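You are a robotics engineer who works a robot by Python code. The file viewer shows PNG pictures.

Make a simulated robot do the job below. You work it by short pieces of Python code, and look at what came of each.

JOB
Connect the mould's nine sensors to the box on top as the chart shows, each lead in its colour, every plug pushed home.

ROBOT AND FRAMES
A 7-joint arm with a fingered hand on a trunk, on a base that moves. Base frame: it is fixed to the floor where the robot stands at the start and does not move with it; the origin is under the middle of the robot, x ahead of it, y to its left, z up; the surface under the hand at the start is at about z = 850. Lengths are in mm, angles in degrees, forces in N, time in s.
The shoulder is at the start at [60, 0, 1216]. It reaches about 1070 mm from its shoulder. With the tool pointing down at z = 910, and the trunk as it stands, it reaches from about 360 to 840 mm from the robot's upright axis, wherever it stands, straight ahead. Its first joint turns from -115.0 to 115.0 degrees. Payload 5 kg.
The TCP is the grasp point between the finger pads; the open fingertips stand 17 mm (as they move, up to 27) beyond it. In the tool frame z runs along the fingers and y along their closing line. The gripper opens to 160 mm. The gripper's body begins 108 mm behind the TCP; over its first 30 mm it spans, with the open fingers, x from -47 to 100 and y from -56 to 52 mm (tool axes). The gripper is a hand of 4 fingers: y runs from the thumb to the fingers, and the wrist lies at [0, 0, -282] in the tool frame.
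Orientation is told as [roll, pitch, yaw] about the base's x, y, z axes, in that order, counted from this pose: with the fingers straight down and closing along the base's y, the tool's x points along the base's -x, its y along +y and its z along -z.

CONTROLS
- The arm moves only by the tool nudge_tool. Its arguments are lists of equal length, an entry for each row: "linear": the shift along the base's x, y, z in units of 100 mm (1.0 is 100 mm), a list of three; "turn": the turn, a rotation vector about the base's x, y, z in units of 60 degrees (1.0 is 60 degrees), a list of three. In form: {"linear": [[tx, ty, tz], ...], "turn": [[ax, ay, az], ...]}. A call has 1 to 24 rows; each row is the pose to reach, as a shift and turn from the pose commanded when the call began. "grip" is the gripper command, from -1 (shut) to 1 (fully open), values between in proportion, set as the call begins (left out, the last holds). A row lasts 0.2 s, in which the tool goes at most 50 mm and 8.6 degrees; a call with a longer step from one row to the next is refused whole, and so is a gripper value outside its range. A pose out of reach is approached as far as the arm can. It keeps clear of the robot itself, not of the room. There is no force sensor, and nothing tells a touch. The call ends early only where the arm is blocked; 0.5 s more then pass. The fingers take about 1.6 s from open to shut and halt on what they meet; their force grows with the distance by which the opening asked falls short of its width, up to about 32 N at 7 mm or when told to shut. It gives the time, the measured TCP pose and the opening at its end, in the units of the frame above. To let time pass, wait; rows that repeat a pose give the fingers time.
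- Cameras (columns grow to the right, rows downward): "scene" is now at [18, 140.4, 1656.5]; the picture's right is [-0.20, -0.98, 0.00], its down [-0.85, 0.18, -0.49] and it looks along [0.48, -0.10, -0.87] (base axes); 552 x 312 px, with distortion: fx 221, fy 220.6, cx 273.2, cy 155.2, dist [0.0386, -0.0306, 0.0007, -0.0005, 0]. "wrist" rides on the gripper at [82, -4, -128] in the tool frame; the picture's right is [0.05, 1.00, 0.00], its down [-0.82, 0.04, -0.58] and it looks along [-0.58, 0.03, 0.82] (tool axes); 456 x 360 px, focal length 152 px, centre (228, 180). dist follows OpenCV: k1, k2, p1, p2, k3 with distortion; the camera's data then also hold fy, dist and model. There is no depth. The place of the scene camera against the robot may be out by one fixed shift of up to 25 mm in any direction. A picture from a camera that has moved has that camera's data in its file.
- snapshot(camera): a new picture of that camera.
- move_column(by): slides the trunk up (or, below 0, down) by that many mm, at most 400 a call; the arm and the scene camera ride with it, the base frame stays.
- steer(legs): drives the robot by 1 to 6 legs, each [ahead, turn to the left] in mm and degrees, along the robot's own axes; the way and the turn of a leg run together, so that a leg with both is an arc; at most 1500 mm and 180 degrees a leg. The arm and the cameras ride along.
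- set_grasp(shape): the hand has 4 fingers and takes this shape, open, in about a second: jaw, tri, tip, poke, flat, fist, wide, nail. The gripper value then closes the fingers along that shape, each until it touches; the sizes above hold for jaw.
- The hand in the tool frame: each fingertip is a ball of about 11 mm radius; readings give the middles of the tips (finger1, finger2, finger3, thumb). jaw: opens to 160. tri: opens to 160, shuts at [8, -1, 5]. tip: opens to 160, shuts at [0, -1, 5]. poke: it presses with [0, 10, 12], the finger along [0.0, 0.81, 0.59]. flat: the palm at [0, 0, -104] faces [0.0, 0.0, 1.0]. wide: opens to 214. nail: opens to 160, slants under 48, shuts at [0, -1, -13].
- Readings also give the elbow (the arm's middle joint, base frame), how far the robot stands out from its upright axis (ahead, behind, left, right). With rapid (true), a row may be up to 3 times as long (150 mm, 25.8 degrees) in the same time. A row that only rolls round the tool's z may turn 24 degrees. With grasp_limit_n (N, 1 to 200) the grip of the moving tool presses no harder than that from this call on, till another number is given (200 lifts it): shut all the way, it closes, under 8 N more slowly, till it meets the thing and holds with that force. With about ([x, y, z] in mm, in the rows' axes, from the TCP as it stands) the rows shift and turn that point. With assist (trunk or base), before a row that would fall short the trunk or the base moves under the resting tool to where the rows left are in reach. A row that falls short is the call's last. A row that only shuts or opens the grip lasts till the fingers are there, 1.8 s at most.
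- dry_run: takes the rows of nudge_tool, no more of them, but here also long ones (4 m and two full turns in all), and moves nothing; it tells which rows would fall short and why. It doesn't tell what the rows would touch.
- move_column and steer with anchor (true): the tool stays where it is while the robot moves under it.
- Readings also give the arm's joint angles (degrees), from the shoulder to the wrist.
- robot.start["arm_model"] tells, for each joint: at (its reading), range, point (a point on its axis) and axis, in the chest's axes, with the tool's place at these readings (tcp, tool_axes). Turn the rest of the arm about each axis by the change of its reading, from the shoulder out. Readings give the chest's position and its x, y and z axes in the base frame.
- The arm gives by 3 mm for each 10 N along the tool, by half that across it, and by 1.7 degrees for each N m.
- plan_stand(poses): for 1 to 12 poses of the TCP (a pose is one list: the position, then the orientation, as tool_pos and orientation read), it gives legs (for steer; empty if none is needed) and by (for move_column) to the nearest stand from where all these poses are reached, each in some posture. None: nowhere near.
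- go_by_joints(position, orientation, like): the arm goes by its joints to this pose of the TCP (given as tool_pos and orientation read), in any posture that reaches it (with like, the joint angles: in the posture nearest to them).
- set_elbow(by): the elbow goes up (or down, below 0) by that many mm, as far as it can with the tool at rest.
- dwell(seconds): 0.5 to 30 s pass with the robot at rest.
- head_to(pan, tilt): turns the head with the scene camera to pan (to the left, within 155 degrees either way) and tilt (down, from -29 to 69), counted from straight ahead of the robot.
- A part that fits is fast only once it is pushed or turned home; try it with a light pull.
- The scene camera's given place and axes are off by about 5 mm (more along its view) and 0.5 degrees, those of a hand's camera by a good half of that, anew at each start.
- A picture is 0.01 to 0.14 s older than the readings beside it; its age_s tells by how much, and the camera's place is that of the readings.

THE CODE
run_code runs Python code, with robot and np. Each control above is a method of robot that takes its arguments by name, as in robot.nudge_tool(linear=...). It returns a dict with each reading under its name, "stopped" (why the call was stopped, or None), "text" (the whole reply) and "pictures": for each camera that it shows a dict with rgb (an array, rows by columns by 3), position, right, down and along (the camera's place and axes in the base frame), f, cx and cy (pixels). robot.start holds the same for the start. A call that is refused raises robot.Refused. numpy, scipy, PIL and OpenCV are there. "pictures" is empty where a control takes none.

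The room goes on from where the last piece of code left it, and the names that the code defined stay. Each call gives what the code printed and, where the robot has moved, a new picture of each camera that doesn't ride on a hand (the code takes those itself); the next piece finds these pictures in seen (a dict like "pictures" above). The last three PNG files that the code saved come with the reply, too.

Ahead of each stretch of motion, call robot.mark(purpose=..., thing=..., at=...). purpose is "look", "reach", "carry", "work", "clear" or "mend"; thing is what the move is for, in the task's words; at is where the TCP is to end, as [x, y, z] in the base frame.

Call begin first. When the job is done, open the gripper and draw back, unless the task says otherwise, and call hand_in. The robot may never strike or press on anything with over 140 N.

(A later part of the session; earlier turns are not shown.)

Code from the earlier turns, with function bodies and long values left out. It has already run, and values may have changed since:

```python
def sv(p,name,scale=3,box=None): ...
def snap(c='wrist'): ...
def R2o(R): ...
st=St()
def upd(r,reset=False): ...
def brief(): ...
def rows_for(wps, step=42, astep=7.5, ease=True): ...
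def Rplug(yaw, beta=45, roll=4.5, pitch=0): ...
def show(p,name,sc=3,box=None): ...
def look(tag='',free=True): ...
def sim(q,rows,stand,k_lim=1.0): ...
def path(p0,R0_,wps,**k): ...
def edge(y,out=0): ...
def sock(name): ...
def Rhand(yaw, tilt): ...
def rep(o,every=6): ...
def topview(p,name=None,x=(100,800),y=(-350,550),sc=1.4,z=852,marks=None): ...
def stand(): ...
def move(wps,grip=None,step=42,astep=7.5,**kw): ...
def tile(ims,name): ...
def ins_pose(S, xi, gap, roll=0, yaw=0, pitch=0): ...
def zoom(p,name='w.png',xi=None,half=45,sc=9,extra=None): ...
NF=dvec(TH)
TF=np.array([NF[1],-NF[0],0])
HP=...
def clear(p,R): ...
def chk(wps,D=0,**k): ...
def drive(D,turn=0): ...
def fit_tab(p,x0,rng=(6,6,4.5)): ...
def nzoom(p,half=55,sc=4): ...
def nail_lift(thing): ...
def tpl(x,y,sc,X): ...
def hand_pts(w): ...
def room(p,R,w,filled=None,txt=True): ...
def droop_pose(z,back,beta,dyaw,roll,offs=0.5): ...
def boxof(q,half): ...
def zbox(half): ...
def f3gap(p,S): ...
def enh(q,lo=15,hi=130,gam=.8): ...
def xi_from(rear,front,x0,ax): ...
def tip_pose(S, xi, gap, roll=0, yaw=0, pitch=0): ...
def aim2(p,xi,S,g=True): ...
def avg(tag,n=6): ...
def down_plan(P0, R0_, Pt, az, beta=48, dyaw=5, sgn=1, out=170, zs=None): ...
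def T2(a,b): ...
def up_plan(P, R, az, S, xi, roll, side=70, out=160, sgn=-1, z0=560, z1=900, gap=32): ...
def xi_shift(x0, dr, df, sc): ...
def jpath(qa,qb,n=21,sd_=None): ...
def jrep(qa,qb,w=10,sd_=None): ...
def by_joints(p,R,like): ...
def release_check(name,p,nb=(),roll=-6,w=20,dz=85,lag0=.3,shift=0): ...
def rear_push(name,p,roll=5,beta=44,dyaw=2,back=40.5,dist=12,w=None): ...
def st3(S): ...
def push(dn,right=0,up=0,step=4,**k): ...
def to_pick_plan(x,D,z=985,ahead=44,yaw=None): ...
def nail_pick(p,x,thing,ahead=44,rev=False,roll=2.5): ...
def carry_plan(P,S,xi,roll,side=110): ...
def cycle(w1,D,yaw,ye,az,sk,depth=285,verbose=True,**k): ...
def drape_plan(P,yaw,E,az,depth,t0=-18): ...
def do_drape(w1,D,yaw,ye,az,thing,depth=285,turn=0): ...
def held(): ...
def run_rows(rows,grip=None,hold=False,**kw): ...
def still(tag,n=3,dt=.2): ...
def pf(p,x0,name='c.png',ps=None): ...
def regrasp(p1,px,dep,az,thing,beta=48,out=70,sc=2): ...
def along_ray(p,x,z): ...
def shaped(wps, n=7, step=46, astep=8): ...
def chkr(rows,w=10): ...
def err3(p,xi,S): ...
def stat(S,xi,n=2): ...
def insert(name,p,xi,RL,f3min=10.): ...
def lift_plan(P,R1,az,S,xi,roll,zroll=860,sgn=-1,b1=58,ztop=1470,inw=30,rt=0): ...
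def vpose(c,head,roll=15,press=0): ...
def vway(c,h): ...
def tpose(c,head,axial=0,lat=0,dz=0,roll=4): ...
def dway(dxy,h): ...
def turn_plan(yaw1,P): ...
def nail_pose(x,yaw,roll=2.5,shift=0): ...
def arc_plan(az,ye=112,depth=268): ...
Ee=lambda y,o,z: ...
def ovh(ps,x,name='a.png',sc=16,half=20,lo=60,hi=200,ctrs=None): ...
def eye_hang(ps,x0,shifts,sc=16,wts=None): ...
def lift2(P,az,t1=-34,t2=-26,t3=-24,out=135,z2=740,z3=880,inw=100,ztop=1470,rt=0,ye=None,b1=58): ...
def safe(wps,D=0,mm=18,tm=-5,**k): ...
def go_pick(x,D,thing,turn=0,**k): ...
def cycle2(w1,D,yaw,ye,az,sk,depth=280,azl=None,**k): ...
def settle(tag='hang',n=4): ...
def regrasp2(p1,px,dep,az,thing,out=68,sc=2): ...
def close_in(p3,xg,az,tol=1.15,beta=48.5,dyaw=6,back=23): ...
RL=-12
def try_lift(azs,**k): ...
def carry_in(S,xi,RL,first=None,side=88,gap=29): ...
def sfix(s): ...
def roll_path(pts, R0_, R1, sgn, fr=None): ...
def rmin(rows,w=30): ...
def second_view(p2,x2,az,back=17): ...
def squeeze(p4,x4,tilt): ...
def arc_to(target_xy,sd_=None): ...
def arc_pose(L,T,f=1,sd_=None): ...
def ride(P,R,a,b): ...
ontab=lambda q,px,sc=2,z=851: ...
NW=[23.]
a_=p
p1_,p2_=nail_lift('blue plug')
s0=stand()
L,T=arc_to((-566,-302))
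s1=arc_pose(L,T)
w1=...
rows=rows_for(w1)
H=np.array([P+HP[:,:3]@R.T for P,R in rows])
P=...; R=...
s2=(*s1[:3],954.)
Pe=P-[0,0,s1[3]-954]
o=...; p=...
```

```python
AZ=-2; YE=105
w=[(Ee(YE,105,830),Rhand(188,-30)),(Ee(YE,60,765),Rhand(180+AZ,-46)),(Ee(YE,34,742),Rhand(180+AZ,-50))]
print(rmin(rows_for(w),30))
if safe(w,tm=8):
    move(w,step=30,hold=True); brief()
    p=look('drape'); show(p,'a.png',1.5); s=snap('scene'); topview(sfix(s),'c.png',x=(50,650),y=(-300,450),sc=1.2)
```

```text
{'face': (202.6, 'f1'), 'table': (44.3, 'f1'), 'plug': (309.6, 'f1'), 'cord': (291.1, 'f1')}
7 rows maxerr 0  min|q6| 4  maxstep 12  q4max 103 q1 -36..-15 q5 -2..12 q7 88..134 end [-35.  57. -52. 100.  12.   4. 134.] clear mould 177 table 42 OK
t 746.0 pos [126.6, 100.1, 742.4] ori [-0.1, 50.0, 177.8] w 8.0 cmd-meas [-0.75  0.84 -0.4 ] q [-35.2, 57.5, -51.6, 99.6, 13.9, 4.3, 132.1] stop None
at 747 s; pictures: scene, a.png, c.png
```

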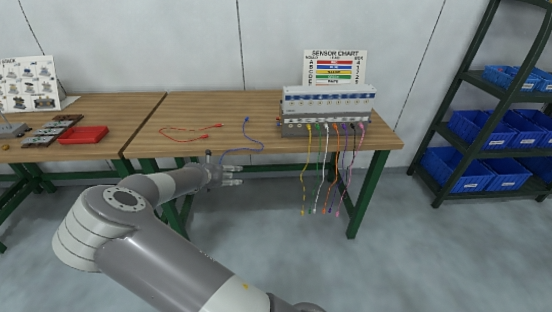

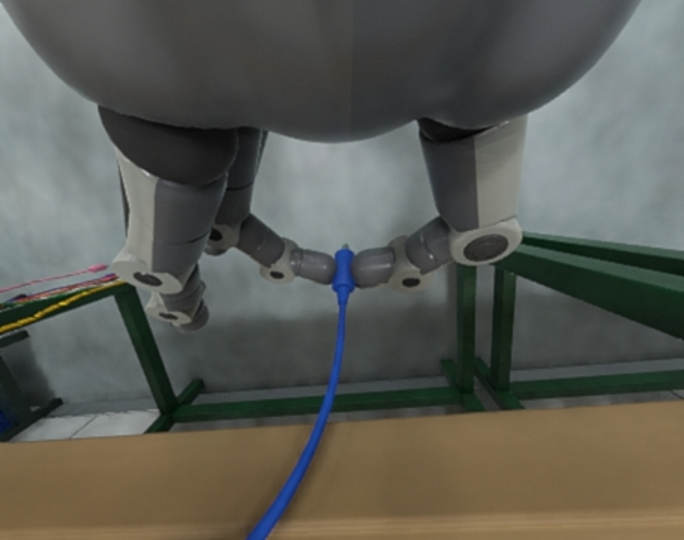

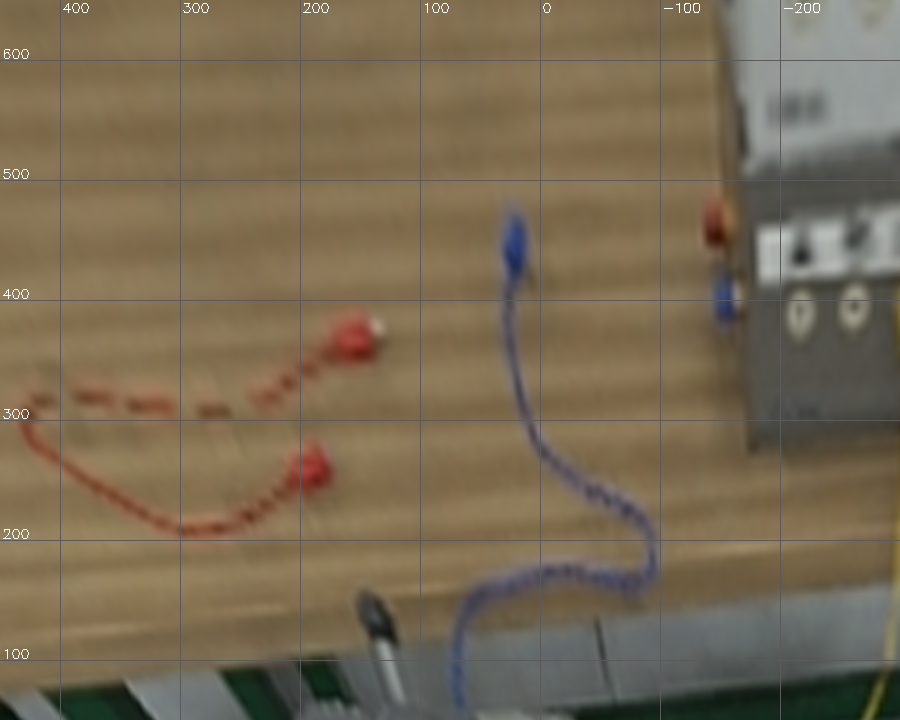

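```python
best=None
for az in (0,5,10,14):
    w=[(Ee(70,62,700),Rhand(180+(az-2)/2,-54)),(Ee(10,55,630),Rhand(180+az,-52)),(Ee(-50,28,582),Rhand(180+az,-50))]; print(az,end=' '); safe(w)
```

```text
0 7 rows maxerr 0  min|q6| 4  maxstep 8  q4max 110 q1 -38..-14 q5 12..20 q7 135..143 end [-14.  68. -38. 106.  12. -29. 143.] clear mould 104 table 67 OK
5 7 rows maxerr 0  min|q6| 5  maxstep 10  q4max 112 q1 -36..-10 q5 8..19 q7 134..143 end [-10.  66. -36. 107.   8. -34. 143.] clear mould 93 table 65 OK
10 7 rows maxerr 0  min|q6| 7  maxstep 11  q4max 113 q1 -35..-7 q5 3..17 q7 134..143 end [ -7.  65. -34. 108.   3. -39. 143.] clear mould 83 table 63 OK
14 7 rows maxerr 0  min|q6| 8  maxstep 13  q4max 114 q1 -34..-5 q5 -0..16 q7 133..143 end [ -5.  64. -33. 108.  -0. -43. 143.] clear mould 74 table 62 OK
at 747 s; pictures: none, as the robot has not moved
```

```python
AZ=10; w=[(Ee(70,62,700),Rhand(184,-54)),(Ee(10,55,630),Rhand(180+AZ,-52)),(Ee(-50,28,582),Rhand(180+AZ,-50))]
move(w,step=28,hold=True); brief()
p=look('drape'); show(p,'a.png',1.5); s=snap('scene'); sv(s,'b.png',7,box=(190,100,320,220))
```

```text
t 749.7 pos [150.4, -52.6, 581.9] ori [0.0, 50.3, -170.1] w 8.0 cmd-meas [-0.3  -0.74  0.1 ] q [-7.7, 65.3, -34.5, 108.3, 3.9, -39.5, 143.6] stop None
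at 750 s; pictures: scene, a.png, b.png
```

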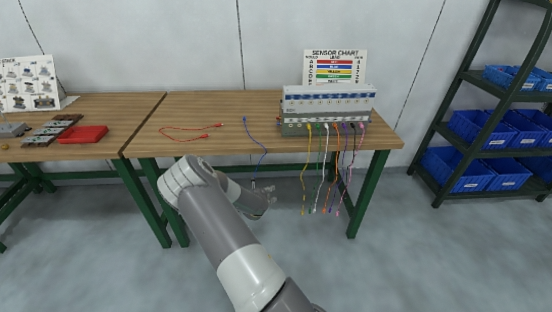

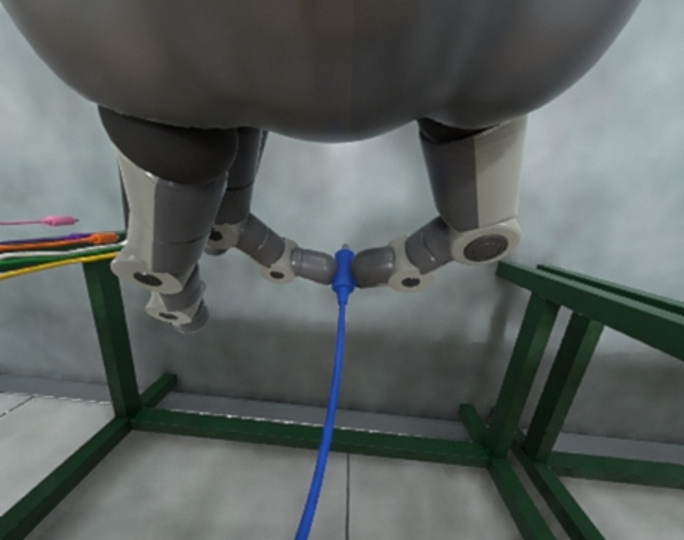

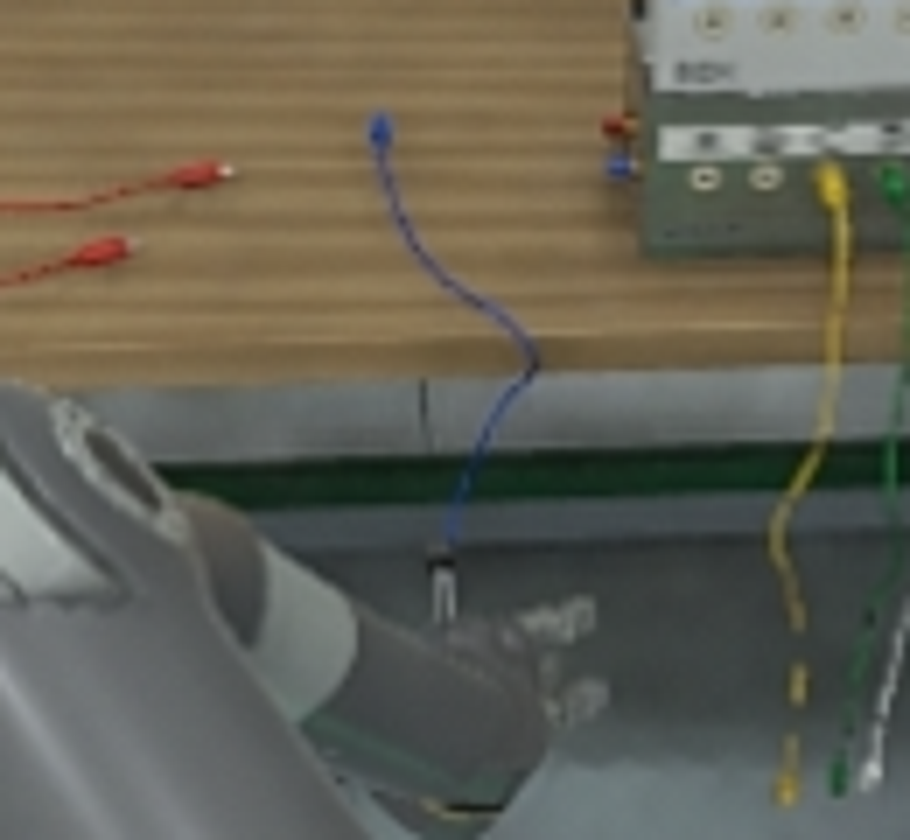

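```python
robot.mark(purpose='reach',thing='blue plug',at=list(Ee(-55,0,565)))
upd(robot.set_grasp(shape='tip')); brief()
p1=settle(); show(p1,'a.png',2)
```

```text
t 750.6 pos [150.7, -53.1, 581.6] ori [0.1, 50.2, -170.1] w 157.0 cmd-meas [-0.6  -0.24  0.4 ] q [-7.7, 65.3, -34.5, 108.2, 3.9, -39.4, 143.5] stop None
motion 0.02
at 754 s; pictures: scene, a.png
```

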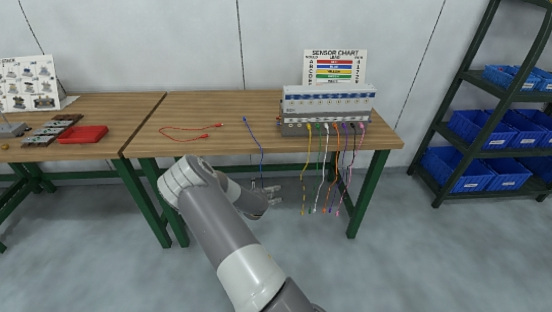

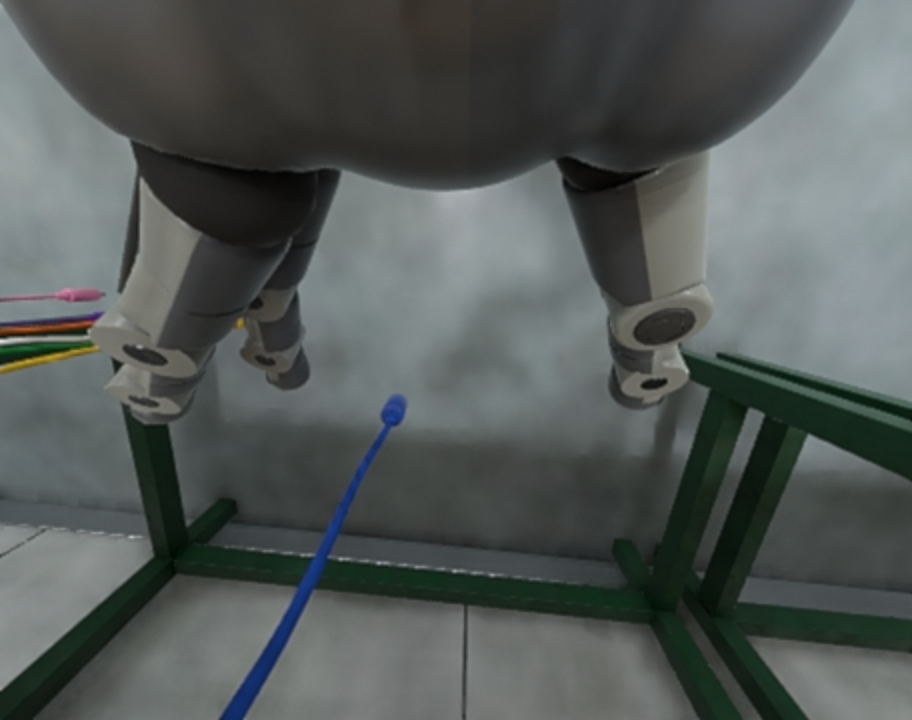

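```python
p2,p3,xg=regrasp2(p1,(394,410),182,AZ,'blue plug'); brief()
```

```text
view1 [196.44 -85.74 542.04   1.66  -2.28] 3.4
view2 [198.61 -85.99 539.29   8.48  -4.25] 3.2
both  [197.65 -86.07 541.51   8.76  -4.57] 3.3
view3 [195.95 -86.66 537.65   5.92  -4.85] 3.4
2+3   [193.28 -85.52 546.5    9.83  -4.42] 4.0
t 757.7 pos [176.7, -90.7, 550.3] ori [14.1, 45.3, -160.5] w 30.3 cmd-meas [0.06 2.19 2.22] q [-7.8, 71.9, -38.4, 100.4, -0.7, -28.1, 139.9] stop None
at 758 s; pictures: scene, c.png, a.png
```

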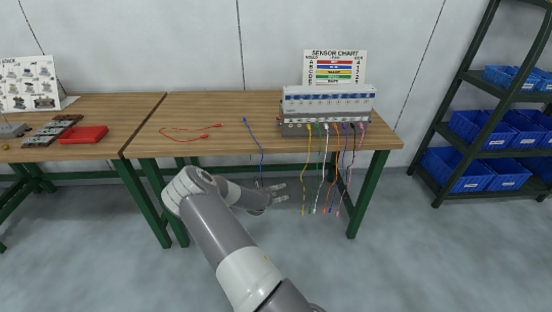

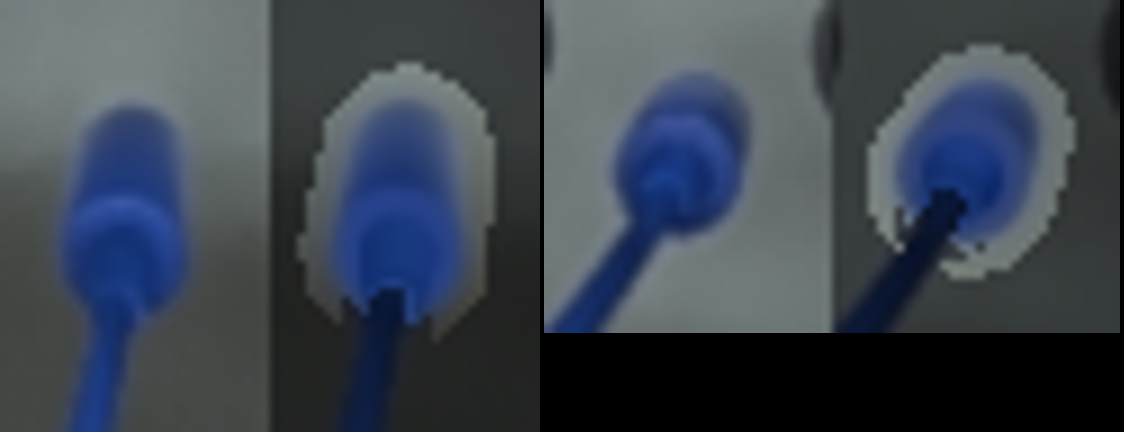

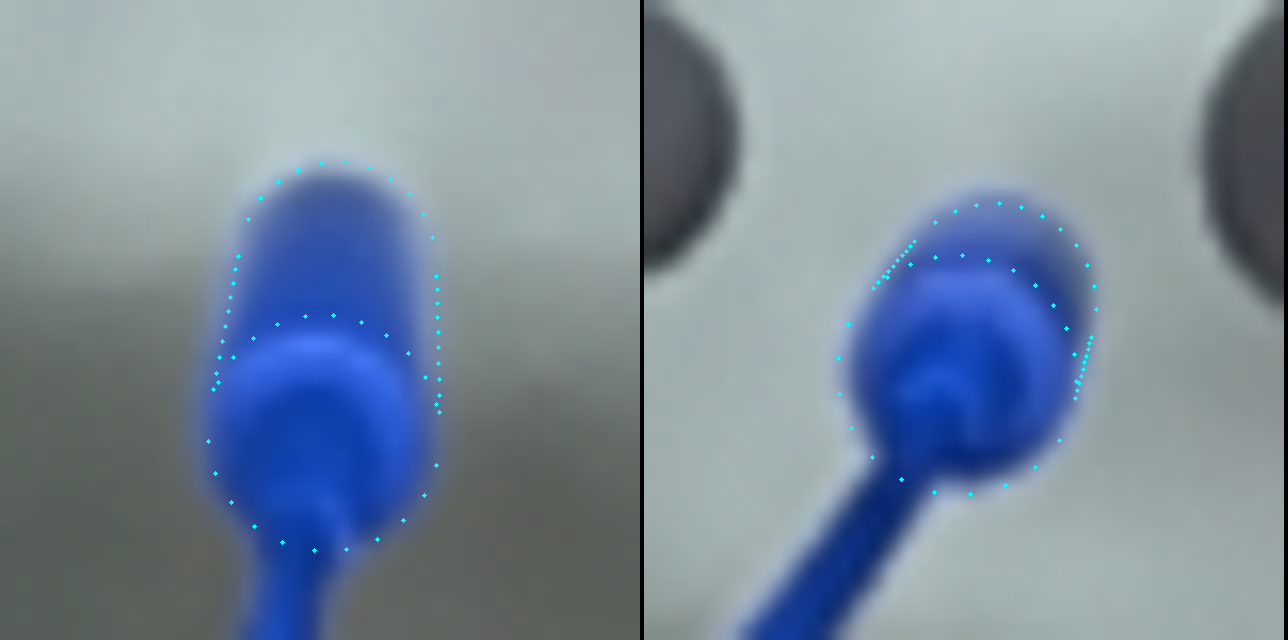

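```python
x3,r=pf(p3,xg); xg=along_ray(p3,x3,542.3); xg[3:]=[6.5,-4.4]; print(xg); p5,x4,xi=close_in(p3,xg,AZ)
```

```text
[194.33 -86.13 542.3    6.5   -4.4 ]
[195.86 -84.7  542.3    5.89  -4.98] {'back': 24.0, 'pinch_left': -0.1, 'pinch_up': 0.2, 'beta': 47.9, 'dyaw': 5.6}
t 759.9 pos [191.1, -86.0, 555.4] ori [16.6, 46.0, -158.7] w 10.1 cmd-meas [-1.3   0.3   2.02] q [-8.6, 73.0, -39.8, 98.4, 0.3, -26.4, 138.7] stop None
[[29.6, 114.4, -6.7], [0.3, 14.2, 5.6], [-30.2, 120.2, -11.2], [-0.8, -17.5, 2.8]] apart 31.7
[-2.56 -2.03  8.51 48.21  5.83]
at 760 s; pictures: scene, c.png, a.png
```

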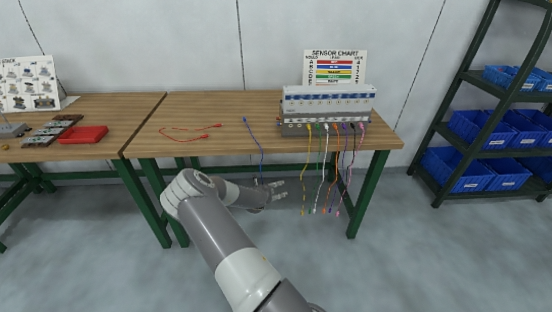

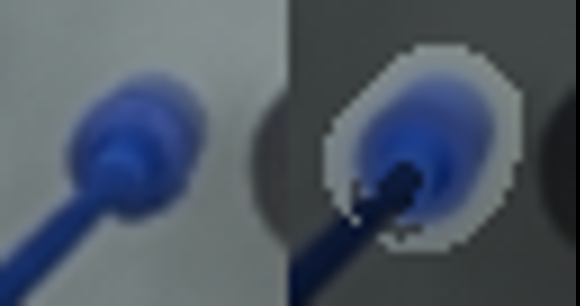

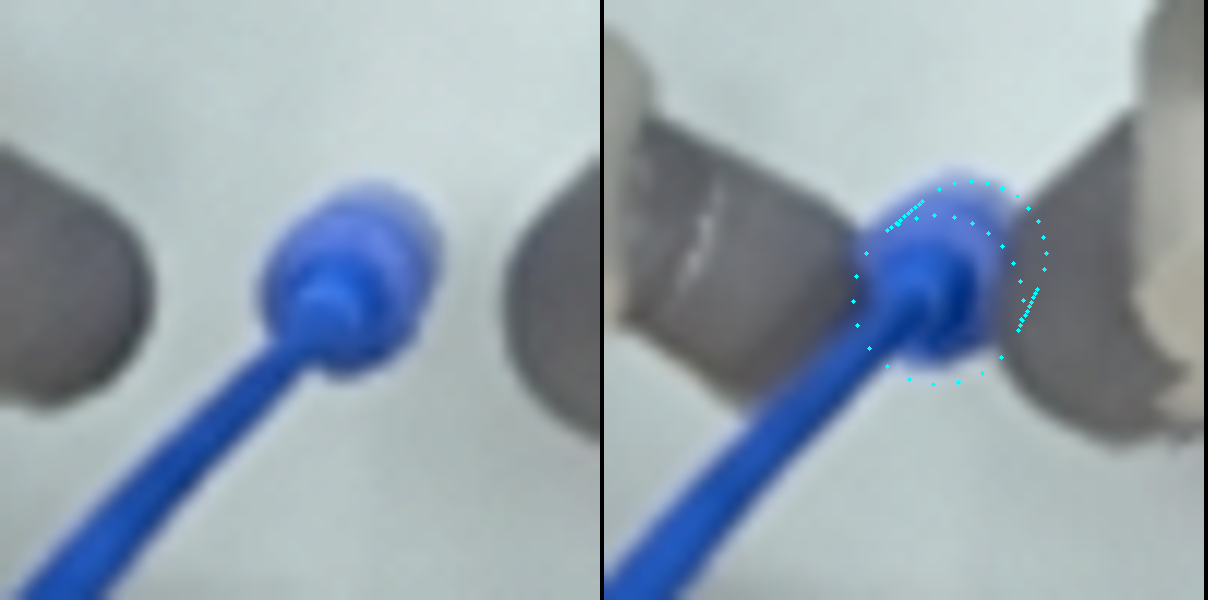

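```python
S=sock('B'); try_lift((2,6,10,14,18,22),inw=70,ztop=1470,ye=-30)
```

```text
2 maxerr 0  min|q6| 1  maxstep 12  q4max 112 q1 -5..25 q5 -63..-10 q7 -55..139 end [ 24.  22.  11.  47. -63.  39. -55.] q4min 47 [65. 23.] | 0 [ 56.  24.  16. 100. -25.  10. -92.]
6 maxerr 0  min|q6| 2  maxstep 15  q4max 113 q1 -4..38 q5 -62..-10 q7 -58..139 end [ 32.  21.  22.  49. -62.  36. -58.] q4min 48 [63. 24.] | 0 [ 60.  25.  21. 100. -36.  11. -83.]
10 maxerr 0  min|q6| 4  maxstep 18  q4max 114 q1 -4..54 q5 -61..-11 q7 -69..139 end [ 40.  22.  33.  50. -61.  34. -62.] q4min 50 [61. 24.] | 0 [ 65.  26.  27. 100. -48.  12. -73.]
14 maxerr 0  min|q6| 5  maxstep 22  q4max 115 q1 -3..74 q5 -60..-12 q7 -86..138 end [ 48.  23.  44.  51. -60.  32. -66.] q4min 50 [59. 24.] | 0 [ 70.  27.  33. 100. -59.  15. -66.]
18 maxerr 0  min|q6| 5  maxstep 27  q4max 115 q1 -2..112 q5 -68..-13 q7 -71..139 end [ 57.  27.  63.  51. -68.  34. -69.] q4min 50 [57. 24.] | 0 [  94.   48.   74.  100. -103.   42.  -56.]
22 maxerr 0  min|q6| 6  maxstep 33  q4max 115 q1 -2..107 q5 -80..-14 q7 -73..140 end [ 63.  34.  82.  51. -80.  39. -73.] q4min 50 [54. 24.] | 0 [  94.   48.   74.  100. -103.   42.  -56.]
at 760 s; pictures: none, as the robot has not moved
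```

```python
wl=lift2(st.cp,3,-28,-22,-24,out=140,inw=90,ztop=1475,ye=-30); wl[-1]=(wl[-1][0],Rplug(12,88,0),30)
if safe(wl,mm=25):
    robot.mark(purpose='carry',thing='blue plug',at=list(ins_pose(S,xi,28,RL)[0]))
    move(wl[:3],hold=True); brief()
    if st.r['joint angles'][5]>8 and not st.bad and safe(wl[3:],mm=25):
        move(wl[3:],hold=True); brief()
    p=avg('top',2); s=snap('scene'); sv(s,'a.png',4,box=(100,20,420,240)); zoom(enh(p,10,230),'c.png',xi,half=25,sc=12)
```

```text
50 rows maxerr 0  min|q6| 1  maxstep 13  q4max 112 q1 -5..33 q5 -52..-10 q7 -76..139 end [ 33.  24.  19.  43. -41.  32. -76.] clear mould 65 table 24 OK
t 762.8 pos [35.1, -39.9, 877.7] ori [0.1, 24.0, -177.0] w 10.5 cmd-meas [0.63 2.57 2.3 ] q [17.5, 14.8, 1.0, 108.6, -26.9, 41.0, 113.5] stop None
39 rows maxerr 0  min|q6| 30  maxstep 8  q4max 108 q1 18..32 q5 -52..-29 q7 -78..108 end [ 32.  24.  16.  43. -37.  32. -78.] clear mould 140 table 120 OK
t 772.4 pos [266.6, -24.7, 1473.1] ori [4.2, -88.0, 7.7] w 10.6 cmd-meas [-1.18 -0.59  1.9 ] q [32.4, 24.2, 17.0, 43.3, -38.4, 31.6, -77.0] stop None
at 773 s; pictures: scene, a.png, c.png
```

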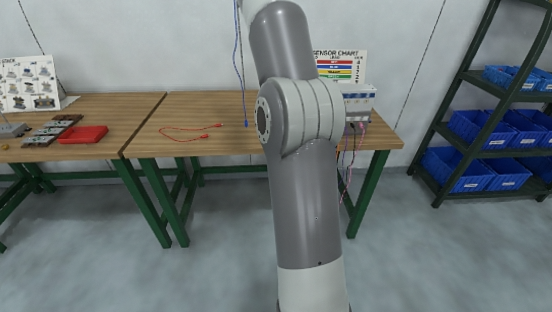

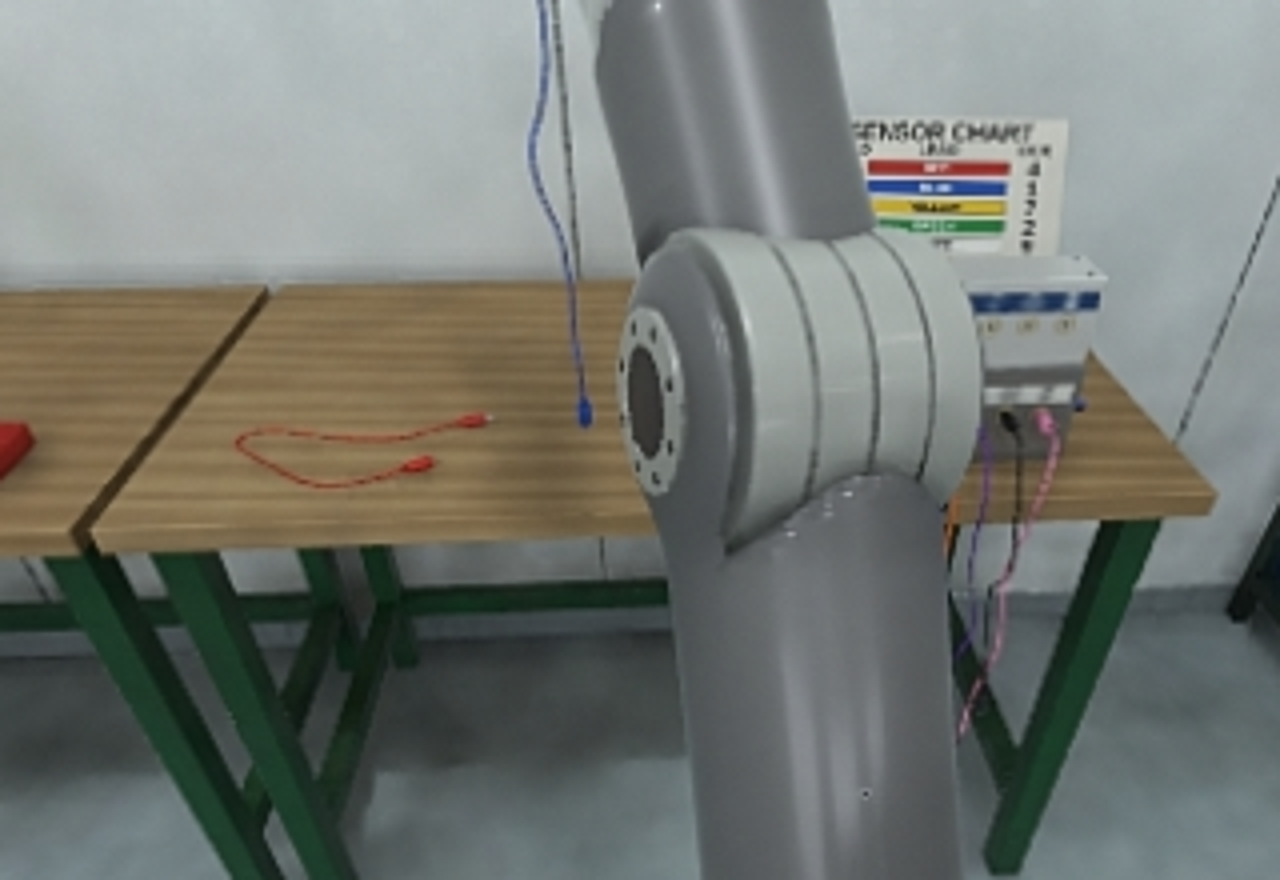

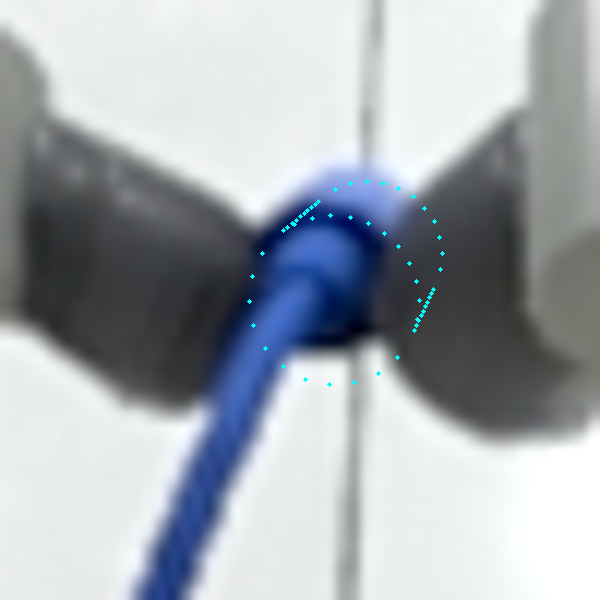

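```python
xi=xi_shift(xi,(-11,-19),(-8,-16),12); print(xi)
Qa=S-138*NF-150*TF; Qa[2]=1468; Qb=S-145*NF-110*TF; Qb[2]=1290
p=carry_in(S,xi,RL,[(Qa,Rplug(14,84,0)),(Qb,Rplug(11,68,0))])
```

```text
[-3.82 -1.05  7.52 48.23  6.12]
14 rows maxerr 0  min|q6| 26  maxstep 11  q4max 93 q1 33..59 q5 -38..11 q7 -115..-77 end [  59.   -6.   21.   93.   11.   29. -115.] {'face': (np.float64(247.9), 'thumb'), 'table': (np.float64(406.7), 'f1'), 'plug': (np.float64(394.4), 'thumb'), 'cord': (np.float64(396.4), 'thumb')}
21 rows maxerr 0  min|q6| 9  maxstep 6  q4max 112 q1 52..57 q5 -23..10 q7 -114..-87 end [ 57.  25.  16. 100. -23.  10. -94.] {'face': (np.float64(38.9), 'f3'), 'table': (np.float64(11.9), 'f1'), 'plug': (np.float64(18.7), 'thumb'), 'cord': (np.float64(11.9), 'thumb')}
t 783.8 pos [230.2, -258.7, 916.5] ori [-16.8, -45.7, 25.2] w 10.5 cmd-meas [-0.11 -2.58 -0.12] q [57.2, 24.8, 17.0, 100.3, -26.1, 9.9, -91.2] stop None
rings 1(0.1,-0.4|0.3) 2(-0.0,0.1|1.0) 5(-0.0,0.0|1.0) 6(-0.0,0.0|1.0) 7(-0.0,-0.0|1.0) corr [-0.75 -1.02 -0.45] sd [0.47 0.31 0.25]
{'gap': 29.1, 'tip_right': -1.34, 'tip_up': 0.07, 'yaw': -0.2, 'pitch': 0.0} lag n,t,z [ 0.1  1.5 -0.1] w 10.5 [0.3, 14.2, 5.6] [-0.4, -16.3, 3.6] dR [ 0.31  0.03 -0.25]
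at 785 s; pictures: scene, a.png, b.png
```

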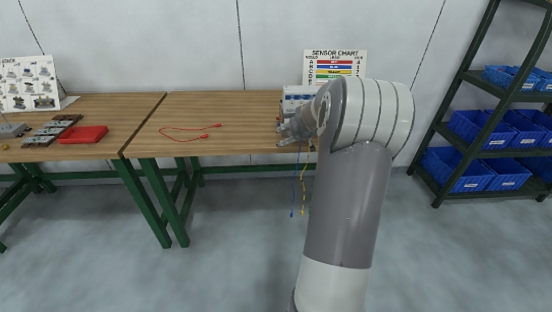

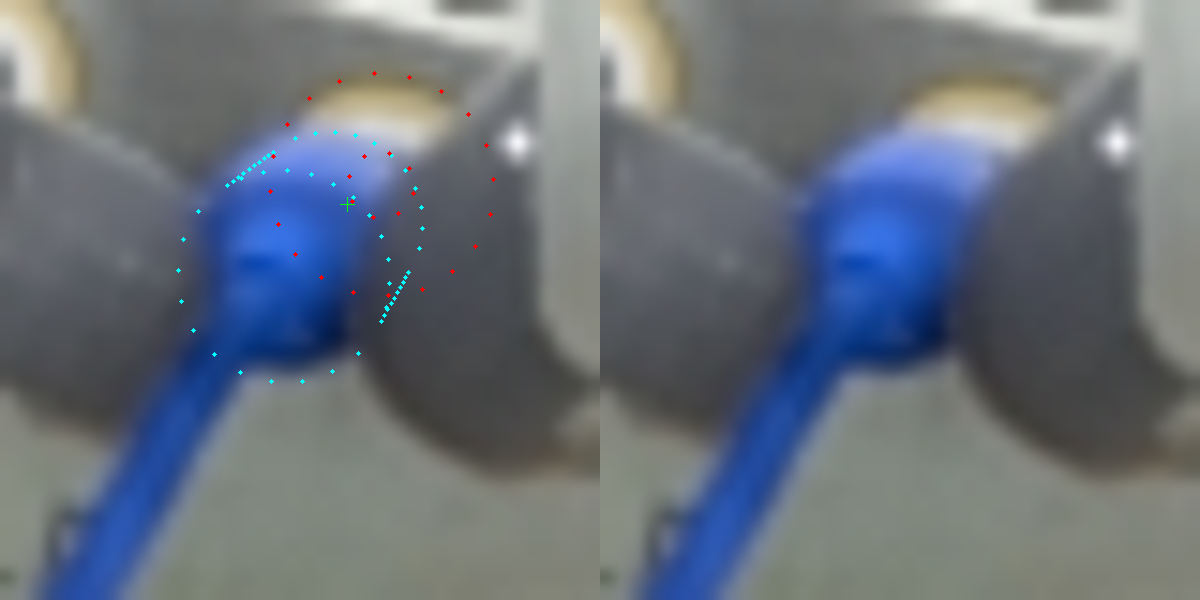

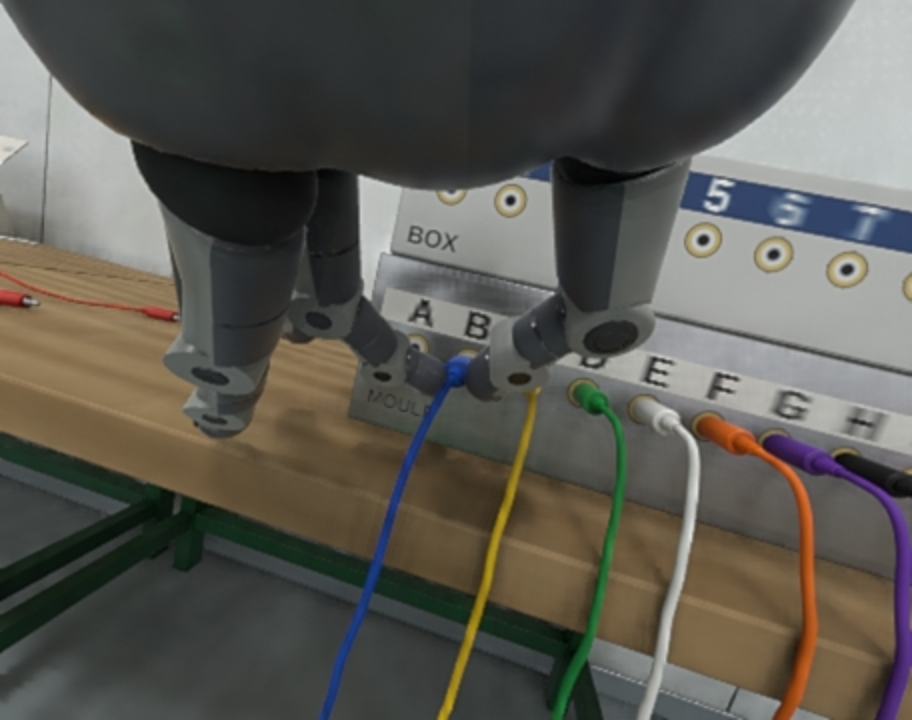

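```python
xi=xi_shift(xi,(0,0),(-3,-3),15); p=insert('B',p,xi,RL,f3min=0)
```

```text
gap 14.2 tip [-0.4  0.3] lag -0.7 2.0 -0.4 f3 27.6 yaw -0.0 pitch -0.0 [0.3, 14.2, 5.6] [-0.4, -16.3, 3.6]
gap 7.0 tip [-0.   0.2] lag 1.3 1.7 -0.4 f3 20.3 yaw -0.1 pitch -0.1 [0.3, 14.2, 5.6] [-0.4, -16.3, 3.6]
gap 1.4 tip [-0.2  0.7] lag 4.7 0.9 -1.0 f3 14.4 yaw -0.2 pitch -0.3 [0.3, 14.2, 5.6] [-0.4, -16.3, 3.6]
gap -1.0 tip [ 0.1 -0.2] lag 6.3 0.2 -0.7 f3 12.1 yaw -0.2 pitch -0.4 [0.3, 14.2, 5.6] [-0.4, -16.3, 3.6]
gap -1.5 tip [ 0.4 -0.5] lag 8.3 -0.4 -0.4 f3 11.4 yaw -0.3 pitch -0.5 [0.3, 14.2, 5.6] [-0.4, -16.3, 3.6]
at 790 s; pictures: scene, a.png
```

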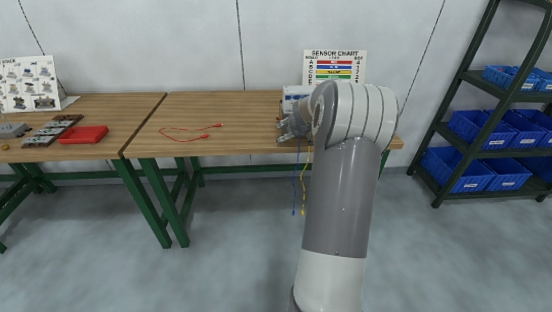

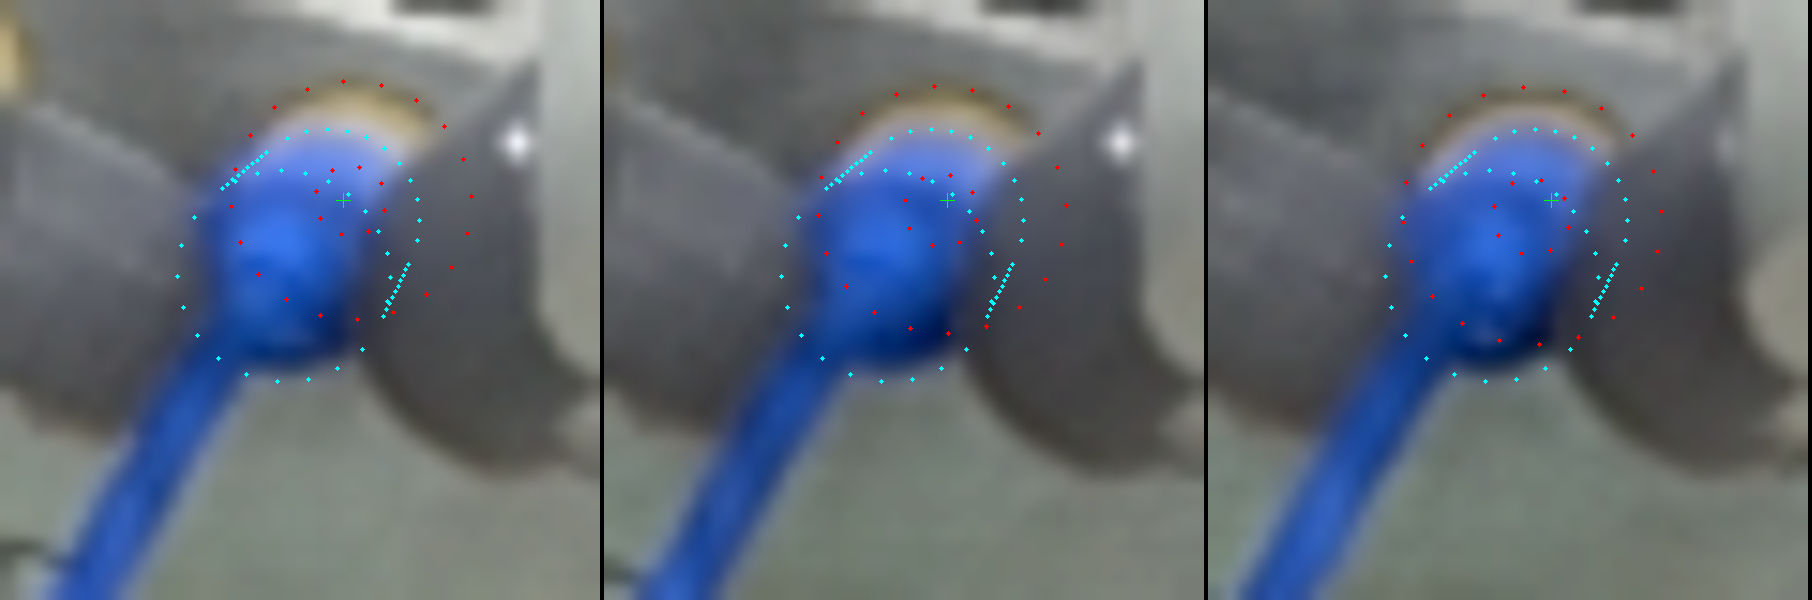

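```python
p=release_check('B',p,('C',),lag0=-.2); s=snap('scene'); topview(sfix(s),'c.png',x=(100,500),y=(50,480),sc=2)
```

```text
eased lag [ 0.5 -0.1 -0.7] moved back 0.7
t 794.0 pos [236.8, -260.9, 1001.2] ori [-8.3, -43.5, 16.7] w 19.8 cmd-meas [ 1.61  0.51 -0.32] q [65.5, 23.4, 27.7, 88.6, -21.3, 30.9, -103.6] stop None
rings 1(0.1,-0.0|0.9) 2(-0.0,-0.0|1.0) 6(0.0,-0.0|1.0) 7(-0.0,0.0|1.0) 8(-0.0,-0.0|1.0) A(-0.1,0.0|1.0) corr [ 0.11 -0.16  0.52] sd [0.22 0.16 0.15]
B gap,right,up,yaw,pitch [ 2.06  0.08 -0.02 -0.67 -0.61] rms 5.6
C gap,right,up,yaw,pitch [-0.47  0.19 -0.   -0.8  -0.2 ] rms 5.4
at 794 s; pictures: scene, a.png, b.png, c.png
```

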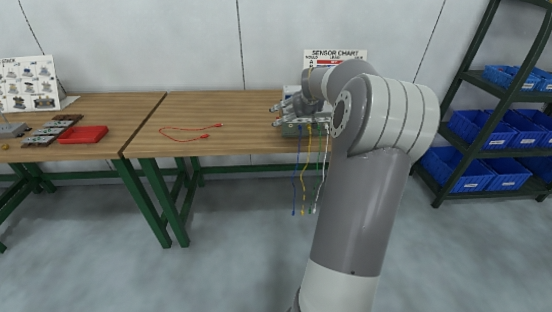

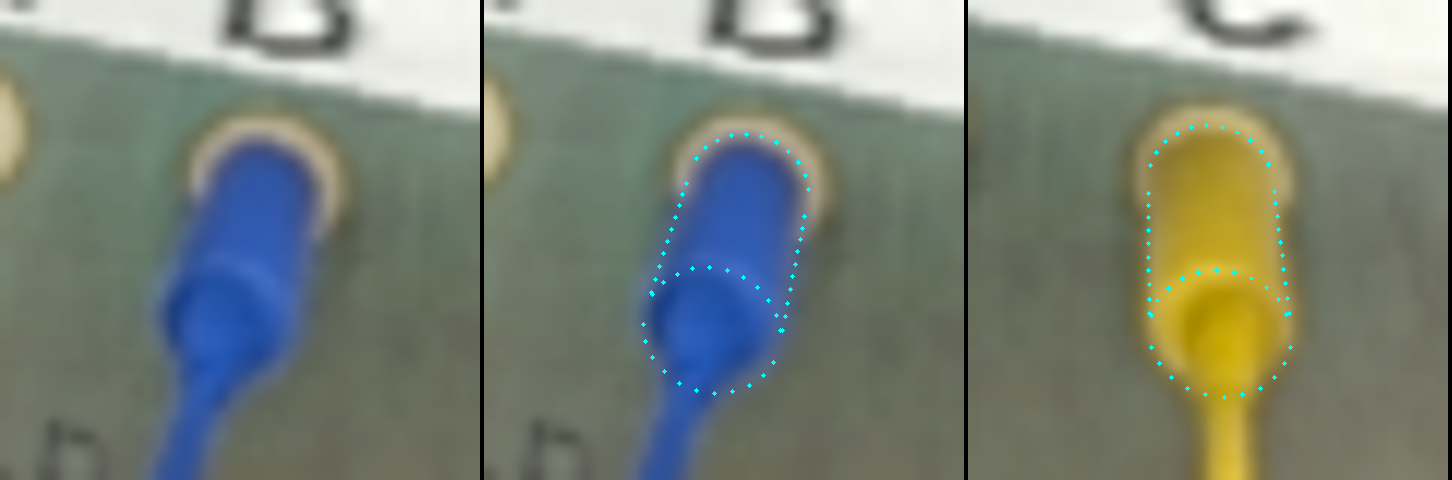

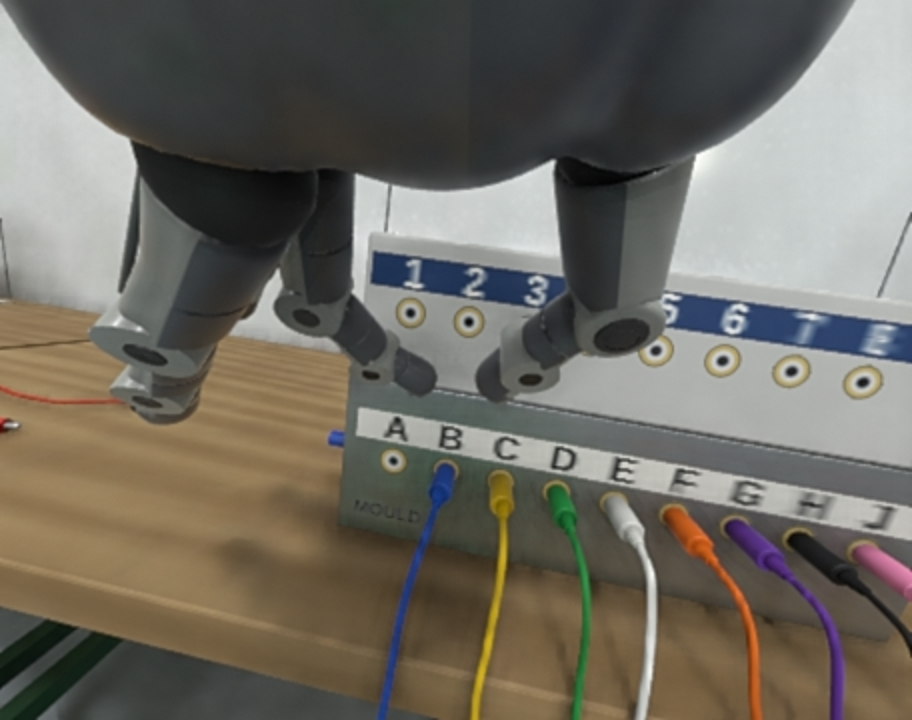

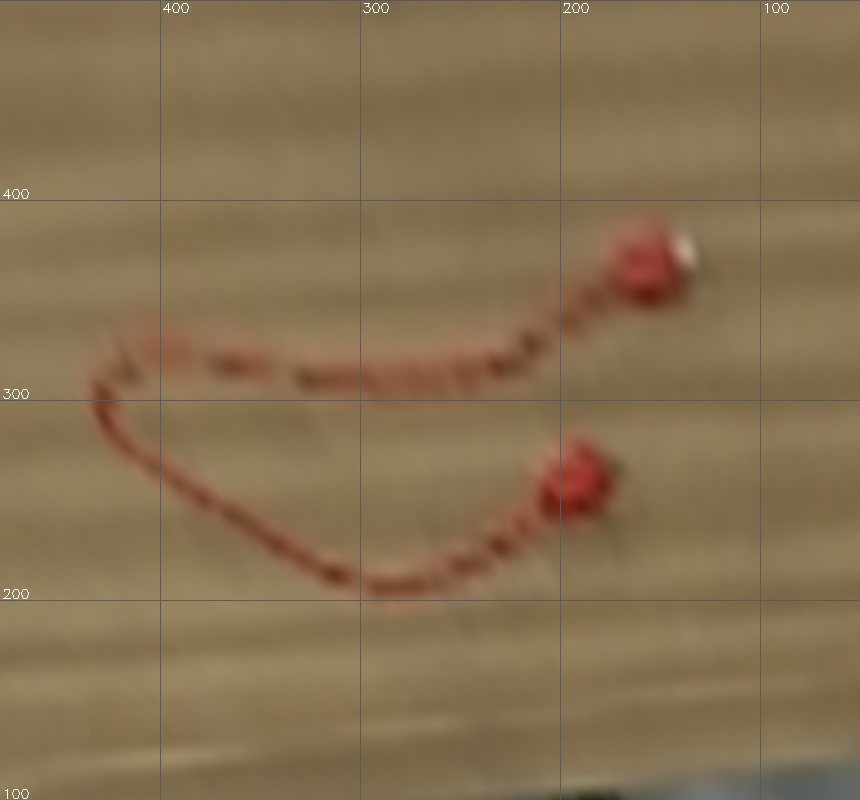

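```python
x0=(248,190,305)
p=go_pick(x0,200,'red plug',z=945,ahead=0)
if p is not None:
    x=fit_tab(p,x0,(9,9,12)); print(x); show(p,'a.png',2); topview(p,'b.png',x=(100,450),y=(30,480),sc=2,z=853,marks=[(*x[:2],4)])
```

```text
13 rows maxerr 0  min|q6| 37  maxstep 9  q4max 94 q1 23..62 q5 -46..-23 q7 -97..-37 end [ 23.  45.  17.  48. -46. 107. -37.] clear mould 67 table 78 OK
drive None [-414.7, -160.6, 955.6] 41.7 [252.9, 185.6, 944.2] w 19.8
t 799.4 pos [253.1, 185.0, 945.2] ori [0.0, -0.1, -55.4] w 160.2 cmd-meas [-0.2  0.6 -1. ] q [22.6, 45.3, 16.6, 47.5, -46.1, 107.4, -37.5] stop None
[253.1  186.98 302.61]
at 799 s; pictures: scene, a.png, b.png
```

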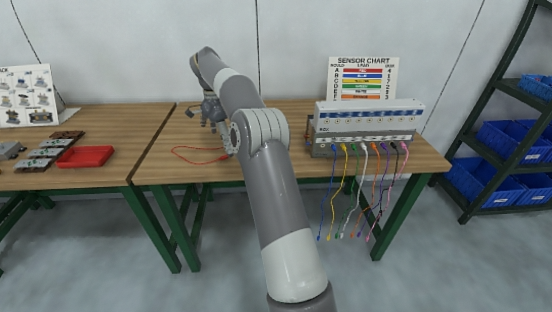

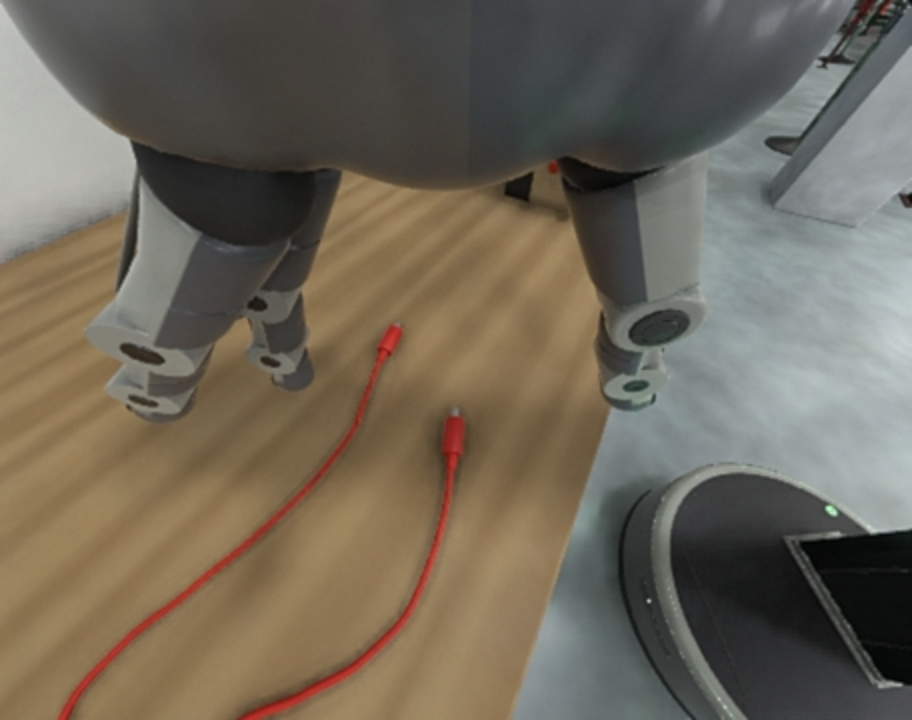

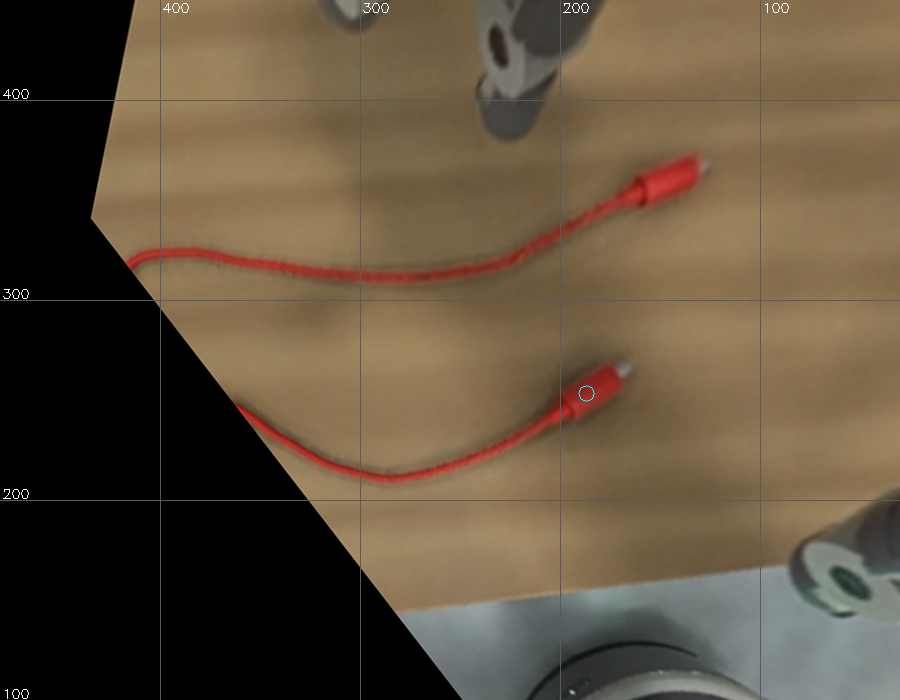

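```python
p=nail_pick(p,x,'red plug',ahead=0); brief()
AZ=2; YE=330
w=[(st.cp+[-25,0,25],Rhand(285,-4),20),(Ee(225,15,925),Rhand(240,-14)),(Ee(285,85,905),Rhand(205,-24)),(Ee(YE-5,100,830),Rhand(188,-34)),(Ee(YE,58,762),Rhand(180+AZ,-47)),(Ee(YE,34,738),Rhand(180+AZ,-50))]
print(rmin(rows_for(w),30)); safe(w,tm=4)
```

```text
plug [252.35 187.48 303.19] w 42.0
at [-0.98  0.64  0.44] lag [ 0.98 -0.64 -1.94] [[29.3, 123.8, -15.4], [-0.1, 23.4, -11.5], [-30.0, 125.9, -15.5], [0.7, -26.4, -13.9]] dR [-0.17 -0.15 -0.21]
plug now [252.32 187.05 304.06]
w 10.4 9.2 [[30.3, 101.6, 1.7], [-0.4, 12.8, -11.5], [-30.3, 100.3, 0.4], [-0.1, -19.9, -13.6]]
t 805.3 pos [254.7, 190.5, 872.0] ori [2.6, -0.1, -57.0] w 9.2 cmd-meas [-0.51 -2.2  -1.82] q [24.7, 44.3, 17.8, 60.6, -38.7, 88.3, -25.9] stop None
{'face': (285.9, 'body'), 'table': (12.1, 'thumb'), 'plug': (376.7, 'body'), 'cord': (382.0, 'f3')}
21 rows maxerr 0  min|q6| 10  maxstep 36  q4max 114 q1 -63..25 q5 -57..-15 q7 -21..172 end [-62.  56. -57. 111. -17.  10. 172.] clear mould 283 table 11 OK
at 805 s; pictures: scene, a.png
```

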